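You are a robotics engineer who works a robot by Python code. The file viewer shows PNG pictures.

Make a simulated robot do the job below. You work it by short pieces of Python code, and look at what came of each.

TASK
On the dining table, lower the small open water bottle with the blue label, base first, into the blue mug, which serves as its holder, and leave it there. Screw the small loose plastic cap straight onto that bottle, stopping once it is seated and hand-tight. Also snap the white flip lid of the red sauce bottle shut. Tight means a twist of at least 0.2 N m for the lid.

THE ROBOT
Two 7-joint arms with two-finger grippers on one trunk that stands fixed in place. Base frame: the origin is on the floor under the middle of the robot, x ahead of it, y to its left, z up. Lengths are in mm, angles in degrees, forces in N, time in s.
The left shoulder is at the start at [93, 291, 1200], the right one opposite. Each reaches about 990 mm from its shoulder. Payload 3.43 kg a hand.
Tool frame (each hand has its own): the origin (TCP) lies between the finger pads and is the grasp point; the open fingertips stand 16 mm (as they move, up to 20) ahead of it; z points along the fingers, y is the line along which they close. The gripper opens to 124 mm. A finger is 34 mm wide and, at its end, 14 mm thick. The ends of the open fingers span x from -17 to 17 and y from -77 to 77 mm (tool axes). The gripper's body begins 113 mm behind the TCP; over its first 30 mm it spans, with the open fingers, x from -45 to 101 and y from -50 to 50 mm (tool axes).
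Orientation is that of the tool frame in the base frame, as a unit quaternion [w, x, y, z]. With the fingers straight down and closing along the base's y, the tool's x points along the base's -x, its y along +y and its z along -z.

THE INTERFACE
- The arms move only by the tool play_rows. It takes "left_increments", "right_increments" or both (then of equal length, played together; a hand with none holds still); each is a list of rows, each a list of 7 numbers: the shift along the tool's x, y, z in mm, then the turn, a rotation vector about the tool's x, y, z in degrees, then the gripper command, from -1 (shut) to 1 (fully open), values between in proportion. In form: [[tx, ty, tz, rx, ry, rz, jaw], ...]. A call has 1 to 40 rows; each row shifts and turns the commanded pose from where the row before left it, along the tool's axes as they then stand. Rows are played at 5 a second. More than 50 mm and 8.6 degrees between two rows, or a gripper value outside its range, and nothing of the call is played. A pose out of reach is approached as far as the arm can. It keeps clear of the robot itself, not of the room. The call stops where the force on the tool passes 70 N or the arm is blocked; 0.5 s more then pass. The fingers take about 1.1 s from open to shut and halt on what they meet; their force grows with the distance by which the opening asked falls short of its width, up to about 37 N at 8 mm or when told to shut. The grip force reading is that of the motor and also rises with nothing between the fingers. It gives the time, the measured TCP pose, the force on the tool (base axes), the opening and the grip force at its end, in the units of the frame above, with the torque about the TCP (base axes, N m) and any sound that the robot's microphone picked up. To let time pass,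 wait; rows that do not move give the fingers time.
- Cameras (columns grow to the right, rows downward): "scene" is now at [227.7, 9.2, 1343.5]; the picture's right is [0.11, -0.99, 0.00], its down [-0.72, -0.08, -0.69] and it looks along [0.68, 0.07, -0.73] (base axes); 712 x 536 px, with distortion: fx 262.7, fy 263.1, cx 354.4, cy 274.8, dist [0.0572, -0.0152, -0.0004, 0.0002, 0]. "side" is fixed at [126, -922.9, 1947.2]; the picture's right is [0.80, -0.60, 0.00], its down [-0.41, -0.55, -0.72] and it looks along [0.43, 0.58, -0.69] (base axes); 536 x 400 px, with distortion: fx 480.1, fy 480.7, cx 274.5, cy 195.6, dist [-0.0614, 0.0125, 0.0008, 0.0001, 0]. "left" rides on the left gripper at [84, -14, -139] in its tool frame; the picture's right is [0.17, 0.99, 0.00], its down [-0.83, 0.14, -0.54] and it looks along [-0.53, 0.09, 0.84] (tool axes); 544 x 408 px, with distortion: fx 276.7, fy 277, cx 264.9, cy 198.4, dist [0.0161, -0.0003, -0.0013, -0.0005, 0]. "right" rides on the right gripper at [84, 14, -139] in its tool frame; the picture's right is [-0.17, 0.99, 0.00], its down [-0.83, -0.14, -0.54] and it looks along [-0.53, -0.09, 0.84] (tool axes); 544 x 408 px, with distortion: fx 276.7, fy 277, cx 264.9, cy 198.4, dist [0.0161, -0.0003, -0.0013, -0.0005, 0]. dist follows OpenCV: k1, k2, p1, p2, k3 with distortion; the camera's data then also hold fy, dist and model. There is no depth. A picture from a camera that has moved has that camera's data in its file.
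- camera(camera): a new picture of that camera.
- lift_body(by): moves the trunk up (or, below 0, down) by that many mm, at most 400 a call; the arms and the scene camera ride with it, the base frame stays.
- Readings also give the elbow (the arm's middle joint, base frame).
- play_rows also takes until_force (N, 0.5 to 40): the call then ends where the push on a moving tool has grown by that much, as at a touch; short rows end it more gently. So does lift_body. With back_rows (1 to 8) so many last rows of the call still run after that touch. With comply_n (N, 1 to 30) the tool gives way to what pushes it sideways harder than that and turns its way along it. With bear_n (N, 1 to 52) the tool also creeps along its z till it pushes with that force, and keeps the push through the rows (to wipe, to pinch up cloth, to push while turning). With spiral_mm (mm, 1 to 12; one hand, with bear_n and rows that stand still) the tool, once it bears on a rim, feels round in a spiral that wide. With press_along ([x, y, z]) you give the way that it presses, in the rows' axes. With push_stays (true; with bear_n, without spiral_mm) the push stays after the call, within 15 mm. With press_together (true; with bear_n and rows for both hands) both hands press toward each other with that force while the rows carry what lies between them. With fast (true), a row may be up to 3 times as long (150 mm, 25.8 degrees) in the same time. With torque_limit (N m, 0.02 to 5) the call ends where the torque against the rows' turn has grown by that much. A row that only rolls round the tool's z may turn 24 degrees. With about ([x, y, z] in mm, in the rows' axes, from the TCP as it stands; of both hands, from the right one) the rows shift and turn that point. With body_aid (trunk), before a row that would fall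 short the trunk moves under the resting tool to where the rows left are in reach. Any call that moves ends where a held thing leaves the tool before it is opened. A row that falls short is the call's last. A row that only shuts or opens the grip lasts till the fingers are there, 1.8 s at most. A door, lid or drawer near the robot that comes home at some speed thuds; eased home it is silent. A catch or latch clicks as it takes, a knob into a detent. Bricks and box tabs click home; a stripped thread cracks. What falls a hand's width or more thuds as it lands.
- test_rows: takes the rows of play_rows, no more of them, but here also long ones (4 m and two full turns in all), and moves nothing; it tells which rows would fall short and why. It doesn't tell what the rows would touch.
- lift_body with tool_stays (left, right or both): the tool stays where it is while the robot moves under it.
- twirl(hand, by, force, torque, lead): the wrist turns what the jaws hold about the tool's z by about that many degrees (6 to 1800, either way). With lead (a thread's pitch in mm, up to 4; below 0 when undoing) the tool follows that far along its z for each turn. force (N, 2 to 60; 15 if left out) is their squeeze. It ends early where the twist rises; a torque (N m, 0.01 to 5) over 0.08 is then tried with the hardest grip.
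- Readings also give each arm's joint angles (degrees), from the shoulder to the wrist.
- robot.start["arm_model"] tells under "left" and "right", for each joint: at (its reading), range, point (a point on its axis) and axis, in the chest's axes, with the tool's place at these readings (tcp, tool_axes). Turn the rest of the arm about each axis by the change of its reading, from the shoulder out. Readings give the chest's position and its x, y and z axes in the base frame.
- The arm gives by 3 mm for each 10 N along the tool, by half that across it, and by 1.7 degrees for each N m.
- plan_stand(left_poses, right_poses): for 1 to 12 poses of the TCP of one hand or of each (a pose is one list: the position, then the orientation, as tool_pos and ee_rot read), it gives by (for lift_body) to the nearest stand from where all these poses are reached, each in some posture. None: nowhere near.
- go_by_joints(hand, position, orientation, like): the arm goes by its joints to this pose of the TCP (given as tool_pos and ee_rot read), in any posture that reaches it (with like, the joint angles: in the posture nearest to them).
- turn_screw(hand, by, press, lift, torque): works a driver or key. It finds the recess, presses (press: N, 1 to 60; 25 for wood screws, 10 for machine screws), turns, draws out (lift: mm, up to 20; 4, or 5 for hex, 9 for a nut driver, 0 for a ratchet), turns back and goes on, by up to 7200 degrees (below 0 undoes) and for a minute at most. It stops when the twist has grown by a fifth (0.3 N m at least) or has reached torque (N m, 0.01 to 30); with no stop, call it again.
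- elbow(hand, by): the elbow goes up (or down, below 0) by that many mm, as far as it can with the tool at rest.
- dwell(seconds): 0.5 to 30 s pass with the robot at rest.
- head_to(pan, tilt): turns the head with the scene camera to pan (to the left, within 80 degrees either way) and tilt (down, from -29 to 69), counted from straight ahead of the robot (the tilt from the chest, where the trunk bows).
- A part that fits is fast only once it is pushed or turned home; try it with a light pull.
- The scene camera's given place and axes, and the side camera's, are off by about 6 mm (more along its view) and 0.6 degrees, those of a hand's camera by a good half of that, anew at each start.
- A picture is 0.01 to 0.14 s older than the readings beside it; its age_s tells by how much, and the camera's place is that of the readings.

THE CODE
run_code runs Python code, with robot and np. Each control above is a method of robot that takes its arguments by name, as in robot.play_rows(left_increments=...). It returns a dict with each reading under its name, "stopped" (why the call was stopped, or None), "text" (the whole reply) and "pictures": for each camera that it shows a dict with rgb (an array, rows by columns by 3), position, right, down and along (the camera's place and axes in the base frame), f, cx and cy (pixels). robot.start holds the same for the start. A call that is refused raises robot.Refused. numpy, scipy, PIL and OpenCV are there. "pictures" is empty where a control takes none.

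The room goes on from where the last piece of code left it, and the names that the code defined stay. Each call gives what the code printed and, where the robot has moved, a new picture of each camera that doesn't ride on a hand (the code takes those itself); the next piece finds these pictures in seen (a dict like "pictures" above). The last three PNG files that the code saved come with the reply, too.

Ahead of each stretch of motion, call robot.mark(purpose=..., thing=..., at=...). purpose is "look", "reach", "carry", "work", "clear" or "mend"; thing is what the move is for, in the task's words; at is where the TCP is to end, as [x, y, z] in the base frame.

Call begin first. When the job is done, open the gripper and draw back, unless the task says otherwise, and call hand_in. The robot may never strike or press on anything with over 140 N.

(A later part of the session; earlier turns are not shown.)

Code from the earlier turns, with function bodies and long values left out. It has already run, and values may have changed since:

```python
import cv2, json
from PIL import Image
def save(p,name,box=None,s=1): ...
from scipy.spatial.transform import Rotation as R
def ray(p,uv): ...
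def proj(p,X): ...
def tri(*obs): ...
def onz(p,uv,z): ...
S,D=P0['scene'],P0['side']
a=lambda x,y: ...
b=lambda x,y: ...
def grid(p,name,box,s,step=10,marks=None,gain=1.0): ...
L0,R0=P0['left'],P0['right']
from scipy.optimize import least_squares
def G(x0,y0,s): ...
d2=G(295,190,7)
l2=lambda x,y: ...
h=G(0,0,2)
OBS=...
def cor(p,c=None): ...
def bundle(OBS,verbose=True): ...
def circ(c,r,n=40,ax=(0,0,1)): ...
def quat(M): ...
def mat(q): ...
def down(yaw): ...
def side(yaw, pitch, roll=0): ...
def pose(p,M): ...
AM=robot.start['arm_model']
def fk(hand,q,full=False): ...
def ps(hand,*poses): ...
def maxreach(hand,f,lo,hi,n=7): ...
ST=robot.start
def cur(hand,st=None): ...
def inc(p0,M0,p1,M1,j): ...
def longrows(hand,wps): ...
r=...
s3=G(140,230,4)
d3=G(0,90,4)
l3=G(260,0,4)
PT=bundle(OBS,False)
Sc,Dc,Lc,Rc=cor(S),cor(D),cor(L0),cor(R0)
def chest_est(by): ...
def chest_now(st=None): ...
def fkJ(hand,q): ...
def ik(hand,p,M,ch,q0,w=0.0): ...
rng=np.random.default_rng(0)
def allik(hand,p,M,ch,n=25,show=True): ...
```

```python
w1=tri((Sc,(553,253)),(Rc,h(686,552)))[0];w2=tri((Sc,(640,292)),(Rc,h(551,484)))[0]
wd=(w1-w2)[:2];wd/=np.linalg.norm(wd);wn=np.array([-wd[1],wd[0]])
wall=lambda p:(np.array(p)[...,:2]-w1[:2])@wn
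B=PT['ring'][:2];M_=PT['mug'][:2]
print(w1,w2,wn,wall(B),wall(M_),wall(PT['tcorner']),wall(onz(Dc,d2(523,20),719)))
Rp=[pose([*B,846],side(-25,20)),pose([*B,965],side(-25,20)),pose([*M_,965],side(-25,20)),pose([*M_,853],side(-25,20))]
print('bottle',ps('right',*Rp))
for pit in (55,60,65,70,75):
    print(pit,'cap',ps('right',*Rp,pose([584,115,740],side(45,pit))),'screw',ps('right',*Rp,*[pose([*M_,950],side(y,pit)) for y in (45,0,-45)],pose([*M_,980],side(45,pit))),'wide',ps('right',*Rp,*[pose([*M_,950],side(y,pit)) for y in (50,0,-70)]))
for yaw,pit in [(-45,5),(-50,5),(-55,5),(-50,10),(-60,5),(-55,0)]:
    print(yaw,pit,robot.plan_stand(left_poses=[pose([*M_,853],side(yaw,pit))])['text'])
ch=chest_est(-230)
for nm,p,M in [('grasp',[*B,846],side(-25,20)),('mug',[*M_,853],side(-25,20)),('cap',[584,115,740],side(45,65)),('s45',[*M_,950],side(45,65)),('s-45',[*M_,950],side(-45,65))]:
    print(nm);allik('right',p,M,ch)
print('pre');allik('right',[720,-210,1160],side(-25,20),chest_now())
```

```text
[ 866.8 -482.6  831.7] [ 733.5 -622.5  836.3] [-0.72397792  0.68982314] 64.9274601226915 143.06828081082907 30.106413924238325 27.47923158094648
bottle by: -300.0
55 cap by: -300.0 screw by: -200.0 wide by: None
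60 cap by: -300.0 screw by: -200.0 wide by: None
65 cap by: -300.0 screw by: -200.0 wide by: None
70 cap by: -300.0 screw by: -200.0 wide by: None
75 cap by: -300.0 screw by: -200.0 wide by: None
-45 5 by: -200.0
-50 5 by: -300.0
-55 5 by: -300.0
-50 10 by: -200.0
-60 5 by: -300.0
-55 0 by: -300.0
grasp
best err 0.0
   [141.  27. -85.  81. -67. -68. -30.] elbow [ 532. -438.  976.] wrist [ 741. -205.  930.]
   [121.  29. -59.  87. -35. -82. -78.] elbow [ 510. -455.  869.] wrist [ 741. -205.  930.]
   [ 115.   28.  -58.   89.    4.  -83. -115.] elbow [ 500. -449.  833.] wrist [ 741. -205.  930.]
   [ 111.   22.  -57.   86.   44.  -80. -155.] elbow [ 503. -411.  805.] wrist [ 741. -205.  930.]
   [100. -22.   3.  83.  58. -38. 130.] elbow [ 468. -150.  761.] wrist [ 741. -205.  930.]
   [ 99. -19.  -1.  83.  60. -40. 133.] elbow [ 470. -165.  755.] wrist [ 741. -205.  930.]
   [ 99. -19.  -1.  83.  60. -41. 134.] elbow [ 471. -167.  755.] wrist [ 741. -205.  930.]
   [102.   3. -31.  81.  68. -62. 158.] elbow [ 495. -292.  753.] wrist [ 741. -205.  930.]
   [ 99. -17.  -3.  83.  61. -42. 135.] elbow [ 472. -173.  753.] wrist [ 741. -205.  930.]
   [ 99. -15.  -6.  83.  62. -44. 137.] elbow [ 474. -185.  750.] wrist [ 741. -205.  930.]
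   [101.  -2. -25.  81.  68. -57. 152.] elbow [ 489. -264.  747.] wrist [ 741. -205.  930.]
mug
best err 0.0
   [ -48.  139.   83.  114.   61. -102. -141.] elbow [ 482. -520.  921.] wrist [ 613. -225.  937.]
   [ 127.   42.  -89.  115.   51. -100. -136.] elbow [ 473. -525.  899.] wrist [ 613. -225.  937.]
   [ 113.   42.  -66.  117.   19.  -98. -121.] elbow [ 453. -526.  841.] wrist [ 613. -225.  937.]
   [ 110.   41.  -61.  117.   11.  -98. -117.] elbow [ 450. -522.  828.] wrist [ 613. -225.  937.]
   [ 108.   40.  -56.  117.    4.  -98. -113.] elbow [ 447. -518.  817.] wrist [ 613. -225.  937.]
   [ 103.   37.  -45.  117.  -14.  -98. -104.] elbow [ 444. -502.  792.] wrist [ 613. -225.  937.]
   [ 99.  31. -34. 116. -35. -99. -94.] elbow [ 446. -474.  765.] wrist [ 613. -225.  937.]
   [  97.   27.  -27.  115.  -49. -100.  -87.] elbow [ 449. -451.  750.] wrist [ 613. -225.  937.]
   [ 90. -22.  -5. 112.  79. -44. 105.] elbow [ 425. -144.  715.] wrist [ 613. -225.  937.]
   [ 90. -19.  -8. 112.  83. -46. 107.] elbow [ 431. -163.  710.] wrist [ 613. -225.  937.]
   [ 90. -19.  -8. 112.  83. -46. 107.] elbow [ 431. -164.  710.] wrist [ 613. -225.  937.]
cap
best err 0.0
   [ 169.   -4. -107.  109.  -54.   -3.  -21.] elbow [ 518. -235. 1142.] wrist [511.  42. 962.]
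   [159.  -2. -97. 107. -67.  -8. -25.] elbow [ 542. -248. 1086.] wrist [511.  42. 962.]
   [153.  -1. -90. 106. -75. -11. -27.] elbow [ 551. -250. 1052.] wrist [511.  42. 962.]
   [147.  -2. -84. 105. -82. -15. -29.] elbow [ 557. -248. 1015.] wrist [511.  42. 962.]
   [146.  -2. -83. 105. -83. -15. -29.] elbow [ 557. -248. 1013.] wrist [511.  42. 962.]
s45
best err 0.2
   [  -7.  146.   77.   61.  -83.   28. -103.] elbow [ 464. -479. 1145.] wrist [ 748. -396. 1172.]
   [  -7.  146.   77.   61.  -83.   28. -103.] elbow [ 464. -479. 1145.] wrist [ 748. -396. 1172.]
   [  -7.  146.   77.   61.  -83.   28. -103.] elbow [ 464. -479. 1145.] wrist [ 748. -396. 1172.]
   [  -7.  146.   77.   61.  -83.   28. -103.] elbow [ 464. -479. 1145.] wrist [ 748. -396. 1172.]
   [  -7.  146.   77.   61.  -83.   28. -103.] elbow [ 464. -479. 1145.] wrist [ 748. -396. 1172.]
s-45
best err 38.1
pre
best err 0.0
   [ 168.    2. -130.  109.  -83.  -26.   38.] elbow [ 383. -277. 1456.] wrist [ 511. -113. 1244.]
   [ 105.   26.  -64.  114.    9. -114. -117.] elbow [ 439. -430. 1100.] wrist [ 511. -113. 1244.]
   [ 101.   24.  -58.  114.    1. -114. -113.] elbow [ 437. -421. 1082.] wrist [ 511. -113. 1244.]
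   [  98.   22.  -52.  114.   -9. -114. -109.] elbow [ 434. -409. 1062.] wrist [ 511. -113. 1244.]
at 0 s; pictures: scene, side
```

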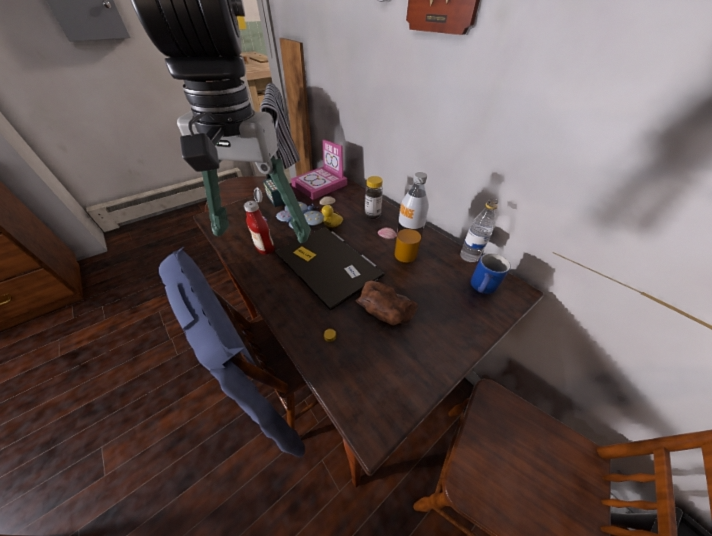

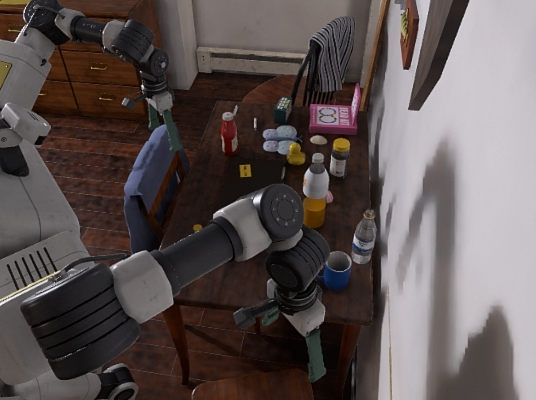

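```python
Rp=[pose([*B,846],side(-15,20)),pose([*B,965],side(-15,20)),pose([*M_,965],side(0,20)),pose([*M_,853],side(0,20))]
Lp=[pose([*M_,853],side(-47,7))]
for pit in (55,62,70):
    sc=[pose([*M_,950],side(y,pit)) for y in (45,0,-45)]+[pose([*M_,980],side(45,pit))]
    print(pit,robot.plan_stand(left_poses=Lp,right_poses=Rp+sc+[pose([584,115,740],side(45,pit))])['text'], 'forced300',ps('right',*sc,pose([1115,-300,860],side(0,0))))
def chest_est(by,p300=45):
    x=np.interp(by,[-300,0],[137,94]);pit=np.interp(by,[-300,0],[p300,33.2])
    C=R.from_euler('y',pit,degrees=True).as_matrix()
    return np.array([x,0.8,1201+by])-C@[20,0,0],C
for p300 in (35,48):
  ch=chest_est(-200,p300);print('-----',p300)
  for nm,p,M in [('grasp',[*B,846],side(-15,20)),('mug',[*M_,853],side(0,20)),('cap',[584,115,740],side(45,62)),('s45',[*M_,950],side(45,62)),('s0',[*M_,950],side(0,62)),('s-45',[*M_,950],side(-45,62))]:
    print(nm);allik('right',p,M,ch,n=20)
  print('Lhold');allik('left',[*M_,853],side(-47,7),ch)
```

```text
. -242.  930.]
   [ 82.  -2. -12.  77.  35. -53. 166.] elbow [ 426. -267.  763.] wrist [ 727. -242.  930.]
mug
best err 0.0
   [-18. 145.  28. 111. -10. -46. -35.] elbow [ 397. -496. 1179.] wrist [ 591. -323.  937.]
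   [-25. 137.  42. 110. -16. -47. -45.] elbow [ 388. -539. 1130.] wrist [ 591. -323.  937.]
   [120.  55. -88. 110. -28. -52. -69.] elbow [ 368. -588.  982.] wrist [ 591. -323.  937.]
   [ 92.  50. -51. 110. -34. -56. -86.] elbow [ 357. -571.  878.] wrist [ 591. -323.  937.]
   [  77.   40.  -27.  110.  -36.  -60. -103.] elbow [ 351. -525.  796.] wrist [ 591. -323.  937.]
   [ 66.  -9.  13. 111.  -3. -71. 167.] elbow [ 347. -235.  692.] wrist [ 591. -323.  937.]
cap
best err 0.0
   [132.   1. -94. 100. -68. -15. -37.] elbow [ 505. -267. 1052.] wrist [503.  34. 956.]
   [132.   1. -93. 100. -69. -16. -37.] elbow [ 505. -267. 1050.] wrist [503.  34. 956.]
   [130.   1. -91. 100. -72. -17. -39.] elbow [ 506. -267. 1036.] wrist [503.  34. 956.]
   [125.   1. -84.  99. -78. -21. -41.] elbow [ 508. -266. 1006.] wrist [503.  34. 956.]
   [124.   1. -83.  98. -79. -21. -41.] elbow [ 508. -266. 1001.] wrist [503.  34. 956.]
   [122.   1. -81.  98. -81. -23. -42.] elbow [ 508. -265.  991.] wrist [503.  34. 956.]
   [  70.  -16.  -47.  104.   34. -114.  158.] elbow [ 350. -164.  716.] wrist [503.  34. 956.]
   [  69.  -16.  -46.  104.   32. -114.  159.] elbow [ 347. -161.  715.] wrist [503.  34. 956.]
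   [  66.  -18.  -43.  105.   23. -113.  164.] elbow [ 333. -151.  709.] wrist [503.  34. 956.]
   [  66.  -19.  -42.  105.   20. -113.  165.] elbow [ 330. -148.  708.] wrist [503.  34. 956.]
s45
best err 0.0
   [ 165.   27. -139.   62.  -44.   48.  -84.] elbow [ 407. -447. 1209.] wrist [ 740. -404. 1166.]
   [ 162.   28. -132.   60.  -52.   45.  -90.] elbow [ 413. -450. 1199.] wrist [ 740. -404. 1166.]
   [158.   1. 132.  45.  83.  24.   8.] elbow [ 456. -321. 1193.] wrist [ 740. -404. 1166.]
   [ 153.   29. -109.   50.  -75.   33. -107.] elbow [ 436. -450. 1160.] wrist [ 740. -404. 1166.]
   [ 152.   29. -107.   49.  -76.   31. -108.] elbow [ 438. -449. 1157.] wrist [ 740. -404. 1166.]
   [ 151.   29. -104.   48.  -78.   29. -110.] elbow [ 441. -448. 1153.] wrist [ 740. -404. 1166.]
   [ 149.   28.  -97.   45.  -83.   24. -114.] elbow [ 447. -445. 1143.] wrist [ 740. -404. 1166.]
s0
best err 0.0
   [158. -22. 112.  69.  73.  12.  43.] elbow [ 436. -174. 1194.] wrist [ 707. -323. 1166.]
   [158. -22. 112.  69.  73.  12.  43.] elbow [ 436. -174. 1194.] wrist [ 707. -323. 1166.]
   [151.  30. -97.  65. -83.   2. -54.] elbow [ 438. -452. 1154.] wrist [ 706. -323. 1166.]
   [151.  30. -96.  65. -83.   2. -55.] elbow [ 439. -452. 1153.] wrist [ 706. -323. 1166.]
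s-45
best err 0.0
   [ 159.    7. -130.   50.  -82.   20.  -10.] elbow [ 452. -315. 1200.] wrist [ 740. -242. 1166.]
Lhold
best err 0.0
   [113. -15. -92.  49.   2. -18. -97.] elbow [478. 161. 926.] wrist [ 656. -145.  883.]
   [ 110.  -15.  -86.   49.    1.  -18. -104.] elbow [475. 161. 911.] wrist [ 656. -145.  883.]
   [ 110.  -15.  -86.   49.    1.  -18. -105.] elbow [474. 161. 910.] wrist [ 656. -145.  883.]
   [ 109.  -15.  -84.   49.    1.  -18. -107.] elbow [473. 161. 906.] wrist [ 656. -145.  883.]
   [ 109.  -15.  -84.   49.    1.  -18. -107.] elbow [473. 161. 906.] wrist [ 656. -145.  883.]
   [ 104.  -16.  -73.   49.   -2.  -18. -119.] elbow [464. 156. 881.] wrist [ 656. -145.  883.]
   [ 103.  -16.  -72.   49.   -2.  -18. -121.] elbow [462. 154. 878.] wrist [ 656. -145.  883.]
   [  98.  -18.  -61.   49.   -4.  -18. -133.] elbow [449. 144. 857.] wrist [ 656. -145.  883.]
   [  92.  -22.  -48.   49.   -6.  -19. -149.] elbow [430. 126. 835.] wrist [ 656. -145.  883.]
----- 48
grasp
best err 0.0
   [132.  31. -93.  77. -33. -55. -58.] elbow [ 468. -463.  996.] wrist [ 727. -242.  930.]
   [112.  30. -62.  79. -15. -63. -98.] elbow [ 450. -460.  888.] wrist [ 727. -242.  930.]
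   [ 102.   25.  -49.   80.    0.  -65. -123.] elbow [ 441. -434.  836.] wrist [ 727. -242.  930.]
   [  98.   21.  -41.   79.   11.  -64. -139.] elbow [ 436. -408.  809.] wrist [ 727. -242.  930.]
   [  97.   20.  -41.   79.   11.  -64. -141.] elbow [ 436. -405.  807.] wrist [ 727. -242.  930.]
   [ 94. -22.  16.  77.  36. -40. 135.] elbow [ 421. -157.  796.] wrist [ 727. -242.  930.]
   [ 92. -17.   9.  77.  37. -43. 142.] elbow [ 422. -182.  783.] wrist [ 727. -242.  930.]
   [ 91. -13.   3.  77.  37. -46. 149.] elbow [ 423. -205.  774.] wrist [ 727. -242.  930.]
   [ 90.  -6.  -7.  77.  36. -50. 160.] elbow [ 425. -246.  765.] wrist [ 727. -242.  930.]
mug
best err 0.0
   [ -9. 146.  27. 111. -10. -46. -35.] elbow [ 397. -495. 1180.] wrist [ 591. -323.  937.]
   [-15. 137.  40. 111. -15. -47. -43.] elbow [ 389. -535. 1136.] wrist [ 591. -323.  937.]
   [ 161.   46. -134.  110.  -18.  -48.  -47.] elbow [ 386. -549. 1114.] wrist [ 591. -323.  937.]
   [-23. 132.  52. 110. -19. -48. -50.] elbow [ 383. -559. 1096.] wrist [ 591. -323.  937.]
   [-37. 126.  73. 110. -24. -50. -60.] elbow [ 374. -581. 1033.] wrist [ 591. -323.  937.]
   [ 98.  49. -46. 110. -34. -57. -89.] elbow [ 356. -565.  863.] wrist [ 591. -323.  937.]
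   [  87.   41.  -29.  110.  -36.  -60. -102.] elbow [ 351. -530.  802.] wrist [ 591. -323.  937.]
   [ 78. -20.  20. 111.  14. -71. 139.] elbow [ 358. -166.  721.] wrist [ 591. -323.  937.]
   [ 75. -11.  14. 111.  -0. -71. 162.] elbow [ 349. -223.  695.] wrist [ 591. -323.  937.]
cap
best err 0.0
   [ 154.   -2. -110.  102.  -51.   -8.  -30.] elbow [ 484. -249. 1131.] wrist [503.  34. 956.]
   [141.   1. -94. 100. -69. -16. -37.] elbow [ 505. -267. 1051.] wrist [503.  34. 956.]
   [132.   1. -83.  98. -79. -22. -41.] elbow [ 508. -266. 1000.] wrist [503.  34. 956.]
   [  78.  -16.  -47.  104.   33. -114.  159.] elbow [ 350. -163.  716.] wrist [503.  34. 956.]
   [  78.  -16.  -47.  104.   32. -114.  159.] elbow [ 348. -162.  715.] wrist [503.  34. 956.]
   [  75.  -18.  -42.  105.   22. -113.  164.] elbow [ 332. -150.  709.] wrist [503.  34. 956.]
s45
best err 0.0
   [166.   1. 132.  45.  83.  24.   8.] elbow [ 456. -321. 1193.] wrist [ 740. -404. 1166.]
   [ 164.   29. -115.   53.  -70.   37. -103.] elbow [ 430. -451. 1170.] wrist [ 740. -404. 1166.]
   [ 161.   29. -108.   50.  -75.   32. -108.] elbow [ 437. -450. 1159.] wrist [ 740. -404. 1166.]
   [ 158.   29.  -99.   46.  -82.   26. -112.] elbow [ 445. -446. 1146.] wrist [ 740. -404. 1166.]
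   [ 158.   29.  -99.   46.  -82.   26. -113.] elbow [ 445. -446. 1146.] wrist [ 740. -404. 1166.]
s0
best err 0.0
   [ 169.   28. -117.   69.  -70.   14.  -47.] elbow [ 419. -444. 1195.] wrist [ 706. -323. 1166.]
   [161.  29. -99.  65. -81.   3. -54.] elbow [ 436. -452. 1158.] wrist [ 706. -323. 1166.]
   [159.  30. -96.  65. -83.   2. -55.] elbow [ 439. -452. 1153.] wrist [ 706. -323. 1166.]
   [159.  30. -96.  65. -83.   2. -55.] elbow [ 439. -452. 1153.] wrist [ 706. -323. 1166.]
s-45
best err 0.0
   [ 168.    7. -133.   51.  -80.   22.   -9.] elbow [ 450. -313. 1204.] wrist [ 740. -242. 1166.]
   [ 167.    7. -130.   50.  -82.   19.  -11.] elbow [ 453. -315. 1199.] wrist [ 740. -242. 1166.]
   [ 167.    8. -129.   50.  -83.   19.  -11.] elbow [ 454. -316. 1198.] wrist [ 740. -242. 1166.]
   [ 167.    8. -129.   50.  -83.   19.  -11.] elbow [ 454. -316. 1197.] wrist [ 740. -242. 1166.]
Lhold
best err 0.0
   [121. -15. -92.  49.   2. -18. -98.] elbow [478. 161. 926.] wrist [ 656. -145.  883.]
   [121. -15. -91.  49.   2. -18. -98.] elbow [478. 161. 924.] wrist [ 656. -145.  883.]
   [ 120.  -15.  -90.   49.    2.  -18. -100.] elbow [477. 161. 921.] wrist [ 656. -145.  883.]
   [ 120.  -15.  -89.   49.    2.  -18. -101.] elbow [477. 161. 919.] wrist [ 656. -145.  883.]
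   [ 119.  -15.  -88.   49.    1.  -18. -102.] elbow [476. 161. 916.] wrist [ 656. -145.  883.]
   [ 111.  -17.  -70.   49.   -2.  -18. -123.] elbow [460. 153. 873.] wrist [ 656. -145.  883.]
   [ 103.  -20.  -53.   49.   -5.  -19. -143.] elbow [438. 134. 843.] wrist [ 656. -145.  883.]
at 0 s; pictures: scene, side
```

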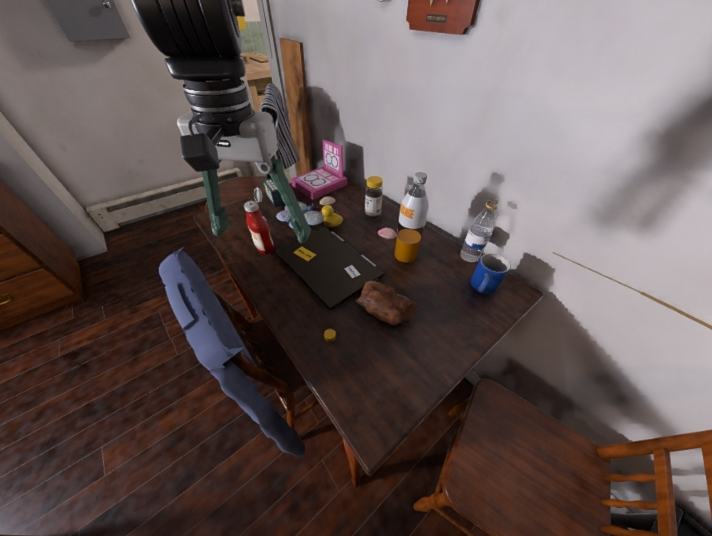

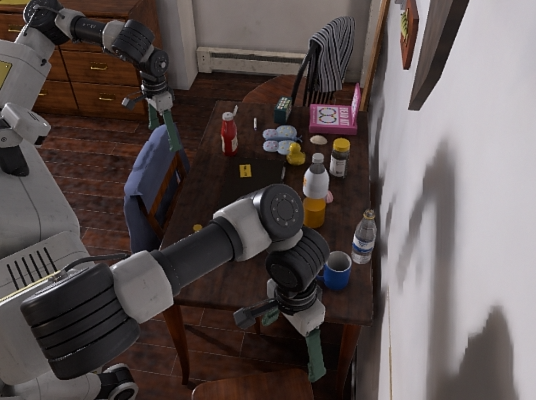

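```python
for pit in (45,55,62,70):
    sc=[pose([*M_,950],side(y,pit)) for y in (45,0,-35)]+[pose([*M_,980],side(45,pit))]
    print(pit,robot.plan_stand(left_poses=Lp,right_poses=Rp+sc+[pose([584,115,740],side(45,pit))])['text'], 'forced300',ps('right',*sc,pose([1115,-300,860],side(0,0))))
pl,Ml=cur('left')
gp=np.array([[x,62,z] for x in (-17,0,17) for z in (-30,-20,-10,0,10,16)])
gm=gp*[1,-1,1]
i1=grid(L0,None,(340,165,420,265),8,marks=proj(Lc,gp@Ml.T+pl),gain=1.3)
i2=grid(L0,None,(115,130,195,230),8,marks=proj(Lc,gm@Ml.T+pl),gain=1.3)
Image.fromarray(np.hstack([i2,i1])).save('a.png')
pr,Mr=cur('right')
i1=grid(D,None,(120,60,200,160),8,marks=proj(Dc,np.vstack([gp,gm])@Ml.T+pl),gain=1.3)
i2=grid(D,None,(260,300,340,400),8,marks=proj(Dc,np.vstack([gp,gm])@Mr.T+pr),gain=1.3)
Image.fromarray(np.hstack([i1,i2])).save('b.png')
grid(S,'c.png',(170,100,330,260),5,marks=proj(Sc,np.vstack([gp,gm])@Ml.T+pl),gain=1.3);
```

```text
45 by: -200.0 forced300 by: None
55 by: -200.0 forced300 by: None
62 by: -200.0 forced300 by: None
70 by: -200.0 forced300 by: None
at 0 s; pictures: scene, side, a.png, b.png, c.png
```

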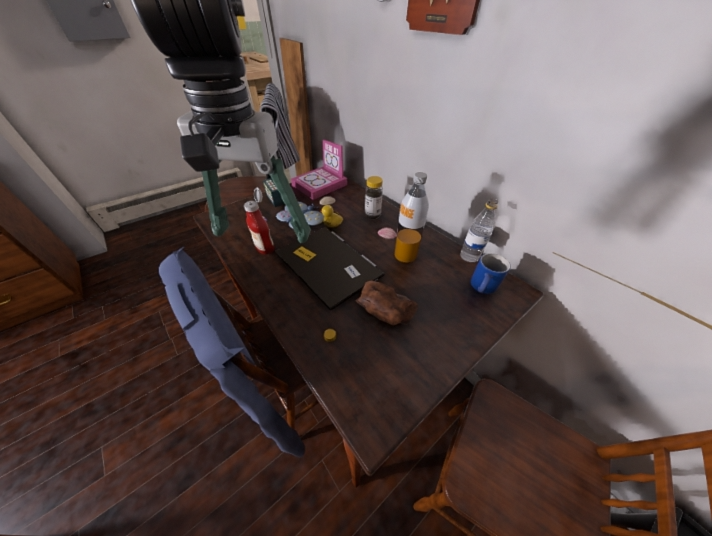

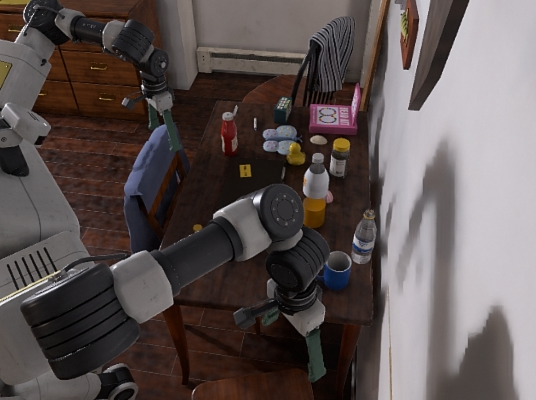

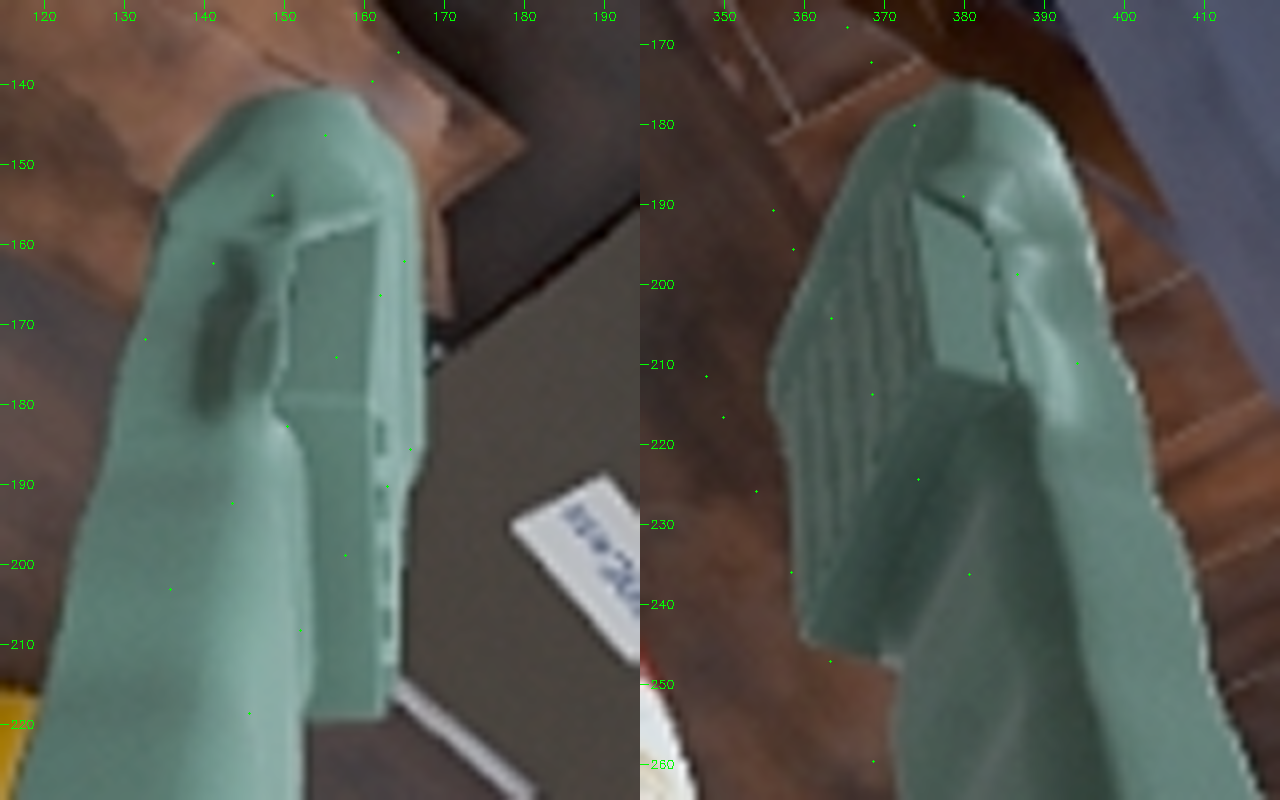

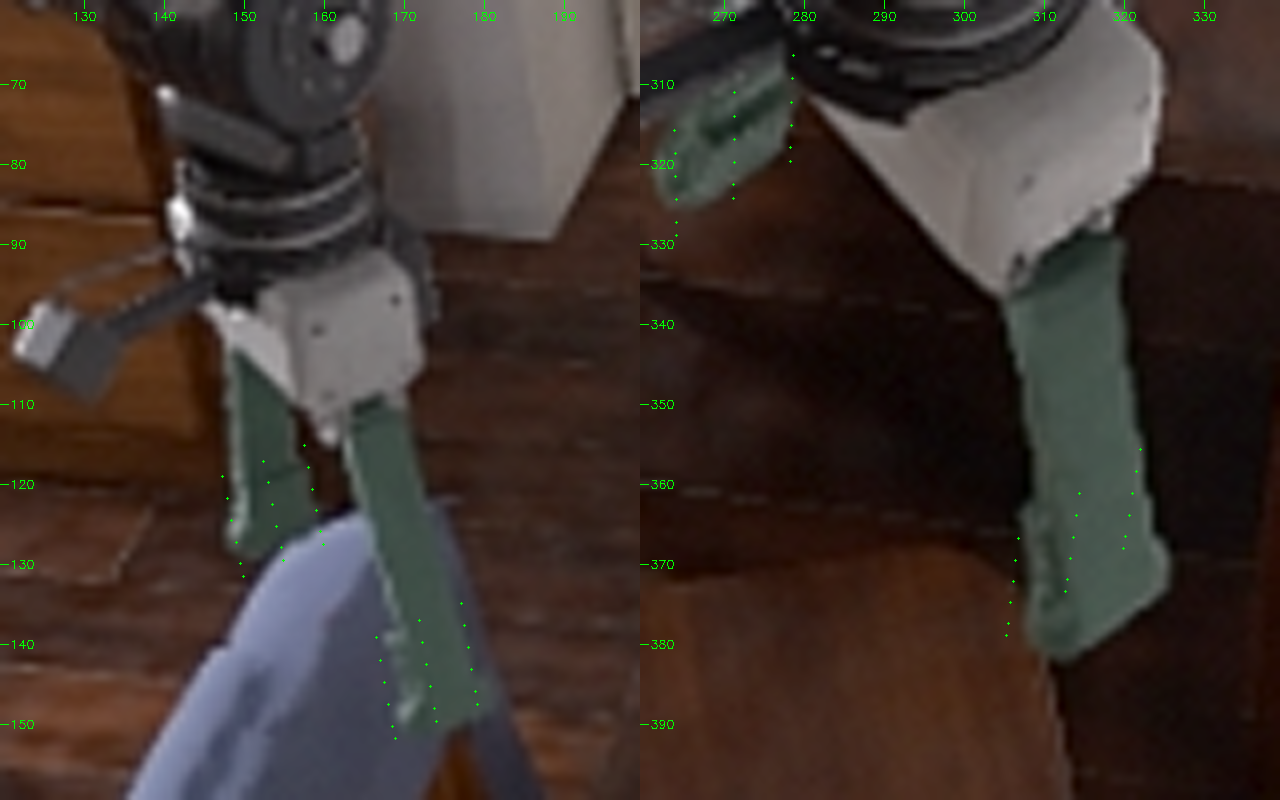

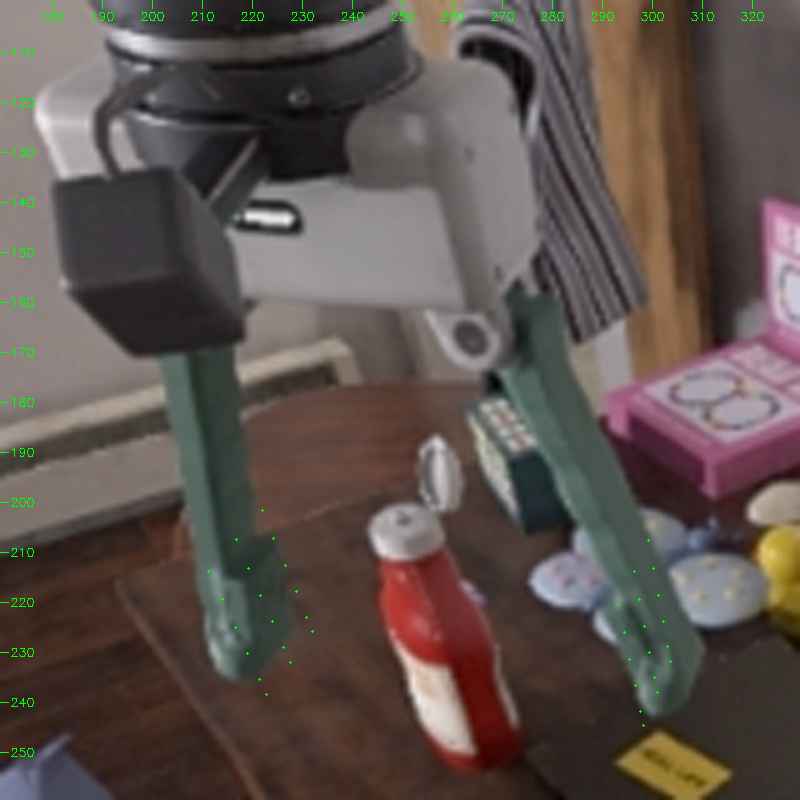

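```python
def seg(p0,M0,p1,M1,n,ease=True):
    t=np.arange(1,n+1)/n
    if ease: t=0.5*t+0.5*(3*t**2-2*t**3)
    rv=R.from_matrix(M0.T@M1).as_rotvec()
    return [(np.array(p0)+(np.array(p1)-p0)*s,M0@R.from_rotvec(rv*s).as_matrix()) for s in t]
def torows(p,M,path,jaw):
    rows=[];jaw=np.broadcast_to(jaw,len(path))
    for (p1,M1),j in zip(path,jaw):
        rows.append(inc(p,M,p1,M1,j));p,M=np.array(p1,float),M1
    return rows
def jpath(hand,q0,q1,ch,n):
    c,C=ch;out=[]
    t=np.arange(1,n+1)/n;t=0.6*t+0.4*(3*t**2-2*t**3)
    for s in t:
        p,M,pts,_=fkJ(hand,np.array(q0)+(np.array(q1)-q0)*s);out.append((C@p+c,R.from_matrix(C@M).as_matrix(),pts@C.T+c))
    return out
ch0=chest_now()
pR1=np.array([785,-258,1135.]);MR1=side(-15,20)
qR1,e,pts=ik('right',pR1,MR1,ch0,np.array([115,45,-90,105,-35,-65,-60.]));print(qR1.round(),e,pts[3].round())
jp=jpath('right',np.array(ST['right_joint angles']),qR1,ch0,10)
for p,M,pts in jp: print(p.round(),M[:,2].round(2),M[:,0].round(2),'elb',pts[3].round(),'wall',wall(p).round())
pL1=np.array([790,230,1200.]);ML1=side(-25,15)
qL1,e,pts=ik('left',pL1,ML1,ch0,np.array([130,20,-95,90,-10,-30,-85.]));print(qL1.round(),e,pts[3].round())
jl=jpath('left',np.array(ST['left_joint angles']),qL1,ch0,10)
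for p,M,pts in jl: print(p.round(),M[:,2].round(2),M[:,0].round(2),'elb',pts[3].round())
jp=jpath('right',np.array(ST['right_joint angles']),qR1,ch0,36);jl=jpath('left',np.array(ST['left_joint angles']),qL1,ch0,36)
rr=torows(*cur('right'),[(p,M) for p,M,_ in jp],1);lr=torows(*cur('left'),[(p,M) for p,M,_ in jl],1)
print(np.linalg.norm(np.array(rr)[:,3:6],axis=1).max(),np.linalg.norm(np.array(lr)[:,3:6],axis=1).max())
print(robot.test_rows(left_increments=lr,right_increments=rr)['text'])
```

```text
[ 143.   29. -101.  104.  -83.  -54.   -2.] 8.507543922801099e-13 [ 429. -447. 1313.]
[ 406. -633. 1120.] [ 0.07  0.01 -1.  ] [-1.   -0.05 -0.07] elb [  96. -596. 1437.] wall 229.0
[ 397. -666. 1065.] [ 0.13  0.04 -0.99] [-0.98 -0.15 -0.14] elb [  72. -633. 1377.] wall 213.0
[ 410. -671.  993.] [ 0.18  0.07 -0.98] [-0.93 -0.32 -0.19] elb [  72. -662. 1302.] wall 201.0
[ 452. -640.  925.] [ 0.21  0.08 -0.97] [-0.8  -0.56 -0.22] elb [ 105. -675. 1228.] wall 191.0
[ 520. -580.  883.] [ 0.26  0.06 -0.96] [-0.55 -0.81 -0.2 ] elb [ 169. -668. 1173.] wall 184.0
[ 598. -505.  882.] [ 0.34 -0.   -0.94] [-0.19 -0.98 -0.06] elb [ 250. -640. 1153.] wall 179.0
[ 672. -430.  919.] [ 0.48 -0.1  -0.87] [ 0.17 -0.96  0.21] elb [ 327. -596. 1170.] wall 177.0
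[ 730. -362.  985.] [ 0.65 -0.19 -0.73] [ 0.39 -0.74  0.54] elb [ 384. -544. 1213.] wall 182.0
[ 768. -304. 1063.] [ 0.81 -0.24 -0.54] [ 0.42 -0.41  0.81] elb [ 417. -492. 1266.] wall 195.0
[ 785. -258. 1135.] [ 0.91 -0.24 -0.34] [ 0.33 -0.09  0.94] elb [ 429. -447. 1313.] wall 214.0
[ 144.   54. -103.  108.  -22.  -22.  -69.] 3.113442275577916e-13 [ 332.  583. 1286.]
[ 579.  191. 1083.] [ 0.07 -0.06 -1.  ] [-0.95  0.3  -0.08] elb [ 388.  441. 1402.]
[ 604.  182. 1079.] [ 0.15 -0.14 -0.98] [-0.76  0.62 -0.21] elb [ 387.  457. 1390.]
[ 633.  172. 1079.] [ 0.25 -0.23 -0.94] [-0.41  0.86 -0.32] elb [ 385.  475. 1377.]
[ 664.  164. 1085.] [ 0.36 -0.32 -0.88] [ 0.04  0.94 -0.33] elb [ 381.  494. 1363.]
[ 694.  160. 1099.] [ 0.47 -0.4  -0.79] [ 0.45  0.87 -0.17] elb [ 375.  513. 1347.]
[ 723.  163. 1118.] [ 0.58 -0.45 -0.68] [0.7  0.7  0.13] elb [ 367.  531. 1332.]
[ 747.  173. 1140.] [ 0.68 -0.47 -0.56] [0.73 0.49 0.48] elb [ 358.  548. 1318.]
[ 767.  190. 1163.] [ 0.77 -0.47 -0.44] [0.6  0.27 0.75] elb [ 349.  562. 1305.]
[ 781.  210. 1184.] [ 0.83 -0.44 -0.34] [0.41 0.06 0.91] elb [ 340.  574. 1294.]
[ 790.  230. 1200.] [ 0.88 -0.41 -0.26] [ 0.23 -0.11  0.97] elb [ 332.  583. 1286.]
7.790398236922358 7.58888338993923
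right hand would fall short: row 35, 36 (row 35: joint 2, 5 at its end (1 is at the shoulder); short by 23.0 mm and 5.0 degrees; another posture of the arm reaches the last pose; with body_aid the robot looks for a place from which the rows are in reach)
at 0 s; pictures: scene, side
```

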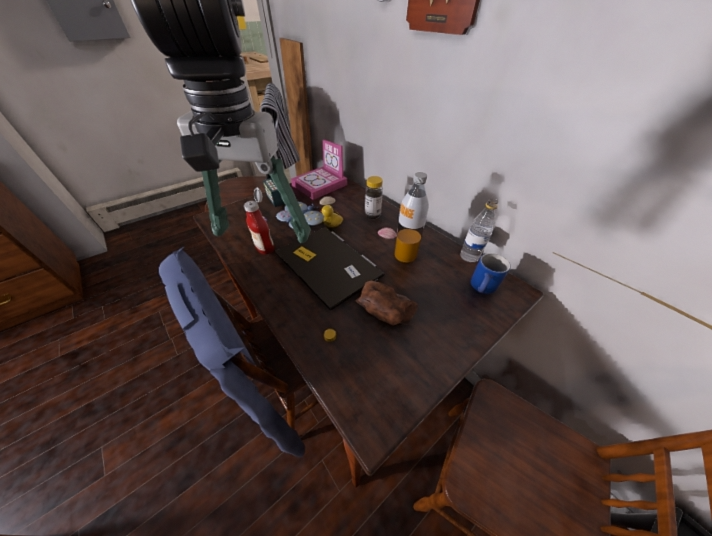

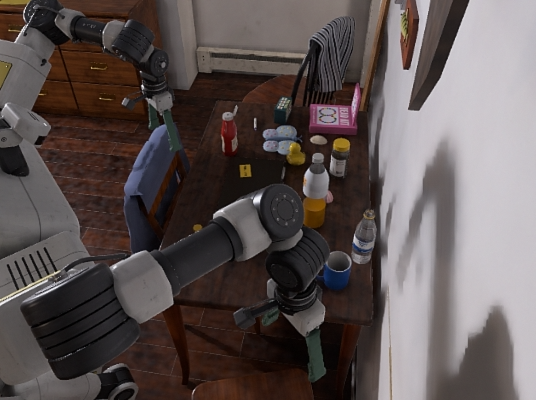

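```python
for pR1,MR1 in [(np.array([790,-275,930.]),side(-10,25)),(np.array([760,-290,900.]),side(-5,25))]:
    out=allik('right',pR1,MR1,ch0,n=30)
    out=[o for o in out if o[0][1]<90 and -150<o[0][6]<100]
    for q,pts in [out[0],out[len(out)//2]]:
        print('to',q.round())
        for p,M,pts in jpath('right',np.array(ST['right_joint angles']),q,ch0,8): print('   ',p.round(),M[:,2].round(2),'elb',pts[3].round(),'wall',wall(p).round())
```

```text
best err 0.0
   [ 134.   31. -126.  102.  -39.  -60.  -23.] elbow [ 434. -466. 1248.] wrist [ 571. -237. 1034.]
   [-50. 146.  61. 102. -38. -62. -30.] elbow [ 427. -484. 1223.] wrist [ 571. -237. 1034.]
   [112.  41. -95. 103. -30. -67. -56.] elbow [ 398. -520. 1138.] wrist [ 571. -236. 1034.]
   [ 96.  42. -77. 103. -17. -70. -81.] elbow [ 370. -525. 1070.] wrist [ 571. -236. 1034.]
   [  80.   38.  -59.  104.    4.  -71. -113.] elbow [ 340. -505.  996.] wrist [ 571. -236. 1034.]
   [  72.   32.  -49.  103.   19.  -69. -137.] elbow [ 322. -471.  948.] wrist [ 571. -236. 1034.]
   [  62.   17.  -33.  102.   34.  -65. -171.] elbow [ 297. -387.  888.] wrist [ 571. -236. 1034.]
to [ 134.   31. -126.  102.  -39.  -60.  -23.]
    [ 411. -649. 1097.] [ 0.1   0.02 -0.99] elb [  92. -606. 1424.] wall 215.0
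    [ 415. -683. 1002.] [ 0.2   0.05 -0.98] elb [  71. -649. 1342.] wall 189.0
    [ 458. -659.  891.] [ 0.28  0.08 -0.96] elb [  92. -674. 1245.] wall 175.0
    [ 536. -575.  808.] [ 0.35  0.08 -0.93] elb [ 160. -669. 1166.] wall 175.0
    [ 625. -467.  781.] [ 0.45  0.03 -0.89] elb [ 255. -634. 1133.] wall 186.0
    [ 699. -372.  806.] [ 0.6  -0.05 -0.8 ] elb [ 344. -579. 1149.] wall 198.0
    [ 755. -309.  864.] [ 0.77 -0.12 -0.63] elb [ 405. -519. 1197.] wall 201.0
    [ 790. -275.  930.] [ 0.89 -0.16 -0.42] elb [ 434. -466. 1248.] wall 199.0
to [  84.   39.  -63.  104.   -1.  -71. -105.]
    [ 448. -630. 1106.] [ 0.15  0.01 -0.99] elb [ 110. -601. 1431.] wall 201.0
    [ 493. -660. 1044.] [ 0.35  0.01 -0.94] elb [  97. -642. 1361.] wall 148.0
    [ 559. -660.  979.] [ 0.55  0.01 -0.83] elb [ 103. -669. 1274.] wall 101.0
    [ 636. -621.  928.] [ 0.72 -0.01 -0.7 ] elb [ 133. -674. 1183.] wall 72.0
    [ 709. -546.  902.] [ 0.82 -0.05 -0.56] elb [ 185. -653. 1104.] wall 71.0
    [ 761. -451.  900.] [ 0.87 -0.1  -0.47] elb [ 247. -611. 1050.] wall 99.0
    [ 786. -354.  913.] [ 0.89 -0.14 -0.43] elb [ 304. -560. 1022.] wall 147.0
    [ 790. -275.  930.] [ 0.89 -0.16 -0.42] elb [ 347. -513. 1012.] wall 199.0
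best err 0.0
   [-43. 146.  41. 108. -16. -61. -35.] elbow [ 421. -488. 1257.] wrist [ 539. -271. 1004.]
   [-45. 143.  45. 108. -15. -61. -40.] elbow [ 415. -501. 1243.] wrist [ 539. -271. 1004.]
   [ 121.   45. -116.  108.  -11.  -63.  -61.] elbow [ 386. -542. 1175.] wrist [ 539. -271. 1004.]
   [ 99.  49. -89. 108.  -4. -64. -85.] elbow [ 348. -559. 1090.] wrist [ 539. -271. 1004.]
   [  59.   31.  -36.  108.   13.  -62. -143.] elbow [ 264. -474.  908.] wrist [ 539. -271. 1004.]
   [ 49. -10.   2. 108.  18. -56. 158.] elbow [ 226. -221.  845.] wrist [ 539. -271. 1004.]
to [ 121.   45. -116.  108.  -11.  -63.  -61.]
    [ 423. -645. 1102.] [ 0.13  0.01 -0.99] elb [  95. -600. 1432.] wall 210.0
    [ 439. -683. 1022.] [ 0.27  0.01 -0.96] elb [  72. -641. 1361.] wall 172.0
    [ 486. -674.  929.] [ 0.41  0.02 -0.91] elb [  79. -669. 1275.] wall 143.0
    [ 562. -612.  854.] [ 0.54  0.03 -0.84] elb [ 124. -675. 1195.] wall 132.0
    [ 643. -513.  822.] [ 0.65  0.02 -0.76] elb [ 197. -658. 1143.] wall 141.0
    [ 705. -412.  832.] [ 0.76 -0.   -0.66] elb [ 277. -623. 1130.] wall 166.0
    [ 742. -335.  864.] [ 0.84 -0.04 -0.54] elb [ 343. -580. 1147.] wall 192.0
    [ 760. -290.  900.] [ 0.9  -0.08 -0.42] elb [ 386. -542. 1175.] wall 210.0
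to [ 89.  48. -77. 108.  -0. -64. -96.]
    [ 440. -632. 1105.] [ 0.14  0.   -0.99] elb [ 107. -598. 1434.] wall 206.0
    [ 475. -664. 1041.] [ 0.31  0.01 -0.95] elb [  91. -637. 1371.] wall 159.0
    [ 531. -663.  970.] [ 0.5   0.01 -0.87] elb [  93. -666. 1291.] wall 119.0
    [ 602. -622.  911.] [ 0.66  0.01 -0.75] elb [ 120. -675. 1207.] wall 96.0
    [ 672. -545.  879.] [ 0.78 -0.01 -0.63] elb [ 169. -663. 1135.] wall 98.0
    [ 724. -451.  874.] [ 0.85 -0.03 -0.53] elb [ 229. -633. 1085.] wall 125.0
    [ 752. -361.  885.] [ 0.89 -0.06 -0.46] elb [ 286. -593. 1060.] wall 167.0
    [ 760. -290.  900.] [ 0.9  -0.08 -0.42] elb [ 331. -556. 1052.] wall 210.0
at 0 s; pictures: none, as the robot has not moved
```

```python
from scipy.optimize import minimize
qR0=np.array(ST['right_joint angles']);pG=np.array([790,-275,930.]);MG=side(-10,25)
def ev(q):
    jp=jpath('right',qR0,q,ch0,12);P=np.array([cur('right')[0]]+[a[0] for a in jp])
    d=P[-1]-P[0];u=d/np.linalg.norm(d);dev=np.linalg.norm(np.cross(P-P[0],u),axis=1).max()
    sink=min(P[0,2],P[-1,2])-P[:,2].min();ang=R.from_matrix(jp[-1][1].T@MG).magnitude()*180/np.pi
    L=np.linalg.norm(np.diff(P,axis=0),axis=1).sum()+np.linalg.norm(P[-1]-pG)
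    return L,ang,dev,sink,wall(P).min(),P[:,2].min()
def cost(q):
    L,ang,dev,sink,w,zm=ev(q);pos=lambda v:max(v,0)**2
    return L+3*ang+pos(dev-140)+pos(sink-25)+pos(185-w)+pos(905-zm)+20*pos(q[1]-58)+20*pos(q[3]-125)+20*pos(-75-q[4])+5*pos(q[0]-135)
s=minimize(cost,[105,55,-80,115,-50,-40,0.],method='Powell',options=dict(maxfev=2500))
qR1=s.x;print(qR1.round(),np.round(ev(qR1)))
for p,M,pts in jpath('right',qR0,qR1,ch0,10): print('   ',p.round(),M[:,2].round(2),M[:,0].round(2),'elb',pts[3].round(),'wall',wall(p).round())
print('right chair post',onz(Rc,h(346,256),830),onz(Rc,h(375,0),830),onz(Sc,(712,438),700))
```

```text
[  19.   59.  -10.  125.    7.  -27. -121.] [612.  22.  67.   0. 210. 918.]
    [ 444. -590. 1108.] [ 0.06  0.04 -1.  ] [-0.93 -0.35 -0.07] elb [ 133. -585. 1448.] wall 232.0
    [ 473. -580. 1057.] [ 0.15  0.11 -0.98] [-0.69 -0.7  -0.18] elb [ 136. -613. 1409.] wall 218.0
    [ 505. -557. 1005.] [ 0.26  0.2  -0.94] [-0.26 -0.93 -0.27] elb [ 138. -639. 1360.] wall 211.0
    [ 539. -520.  962.] [ 0.4   0.3  -0.87] [ 0.21 -0.95 -0.23] elb [ 136. -660. 1303.] wall 212.0
    [ 569. -478.  933.] [ 0.54  0.39 -0.75] [ 0.57 -0.82 -0.02] elb [ 131. -672. 1241.] wall 218.0
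    [ 594. -440.  920.] [ 0.67  0.43 -0.6 ] [ 0.69 -0.66  0.31] elb [ 123. -675. 1179.] wall 226.0
    [ 612. -414.  918.] [ 0.79  0.41 -0.46] [ 0.61 -0.5   0.61] elb [ 111. -667. 1120.] wall 232.0
    [ 621. -401.  920.] [ 0.88  0.34 -0.34] [ 0.45 -0.35  0.82] elb [  99. -652. 1068.] wall 234.0
    [ 623. -399.  921.] [ 0.93  0.25 -0.26] [ 0.31 -0.21  0.93] elb [  86. -634. 1025.] wall 234.0
    [ 621. -402.  918.] [ 0.96  0.16 -0.23] [ 0.24 -0.08  0.97] elb [  75. -615.  994.] wall 234.0
right chair post [ 459.6 -753.3  830. ] [ 299.1 -673.8  830. ] [ 468.4 -704.6  700. ]
at 0 s; pictures: none, as the robot has not moved
```

```python
def cost2(q):
    pts=fkJ('right',q)[2]@ch0[1].T+ch0[0]
    return cost(q)+max(1150-pts[3][2],0)**2
for x0 in ([105,55,-80,115,-50,-40,0.],[120,45,-100,105,-50,-55,-30.]):
    s=minimize(cost2,x0,method='Powell',options=dict(maxfev=2500))
    q=s.x;print(q.round(),np.round(ev(q)),s.fun)
    for p,M,pts in jpath('right',qR0,q,ch0,8): print('   ',p.round(),M[:,2].round(2),M[:,0].round(2),'elb',pts[3].round(),'wall',wall(p).round())
i1=grid(S,None,(400,360,712,536),3,gain=1.3,step=20)
i2=grid(R0,None,(140,0,452,176),3,gain=1.3,step=20)
Image.fromarray(np.vstack([i1,i2])).save('a.png')
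```

```text
[108.  58. -71.  85. -52.  24. -80.] [677.  64. 140.  22. 184. 942.] 869.9434481255744
    [ 420. -615. 1128.] [ 0.1   0.1  -0.99] [-0.97 -0.23 -0.12] elb [ 100. -594. 1440.] wall 232.0
    [ 427. -634. 1089.] [ 0.21  0.23 -0.95] [-0.81 -0.5  -0.3 ] elb [  76. -630. 1383.] wall 214.0
    [ 454. -630. 1036.] [ 0.31  0.36 -0.88] [-0.47 -0.74 -0.47] elb [  73. -660. 1312.] wall 198.0
    [ 503. -595.  985.] [ 0.38  0.49 -0.79] [ 0.02 -0.86 -0.52] elb [  99. -674. 1239.] wall 186.0
    [ 566. -530.  952.] [ 0.4   0.59 -0.7 ] [ 0.53 -0.77 -0.35] elb [ 149. -672. 1182.] wall 185.0
    [ 628. -449.  942.] [ 0.39  0.67 -0.63] [ 0.86 -0.51 -0.01] elb [ 212. -654. 1150.] wall 196.0
    [ 677. -368.  949.] [ 0.36  0.71 -0.6 ] [ 0.92 -0.18  0.34] elb [ 272. -628. 1143.] wall 217.0
    [ 708. -304.  964.] [ 0.34  0.73 -0.6 ] [0.8  0.11 0.59] elb [ 317. -601. 1150.] wall 238.0
[ 121.   58. -106.   74.  -19.   55.  -77.] [673.  77. 141.  25. 185. 935.] 904.580125544653
    [ 420. -616. 1126.] [ 0.11  0.15 -0.98] [-0.97 -0.21 -0.15] elb [  95. -595. 1438.] wall 232.0
    [ 428. -635. 1083.] [ 0.25  0.34 -0.91] [-0.8  -0.45 -0.39] elb [  67. -632. 1378.] wall 213.0
    [ 458. -628. 1028.] [ 0.37  0.51 -0.77] [-0.44 -0.64 -0.64] elb [  64. -662. 1303.] wall 196.0
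    [ 509. -589.  975.] [ 0.43  0.66 -0.61] [ 0.1  -0.71 -0.7 ] elb [  94. -675. 1230.] wall 186.0
    [ 573. -521.  943.] [ 0.42  0.77 -0.47] [ 0.62 -0.63 -0.48] elb [ 152. -671. 1178.] wall 186.0
    [ 631. -443.  935.] [ 0.36  0.85 -0.39] [ 0.91 -0.41 -0.05] elb [ 220. -653. 1158.] wall 198.0
    [ 674. -375.  945.] [ 0.28  0.88 -0.37] [ 0.91 -0.12  0.39] elb [ 280. -626. 1164.] wall 214.0
    [ 702. -328.  960.] [ 0.22  0.89 -0.4 ] [0.72 0.13 0.68] elb [ 323. -601. 1184.] wall 226.0
at 0 s; pictures: a.png
```

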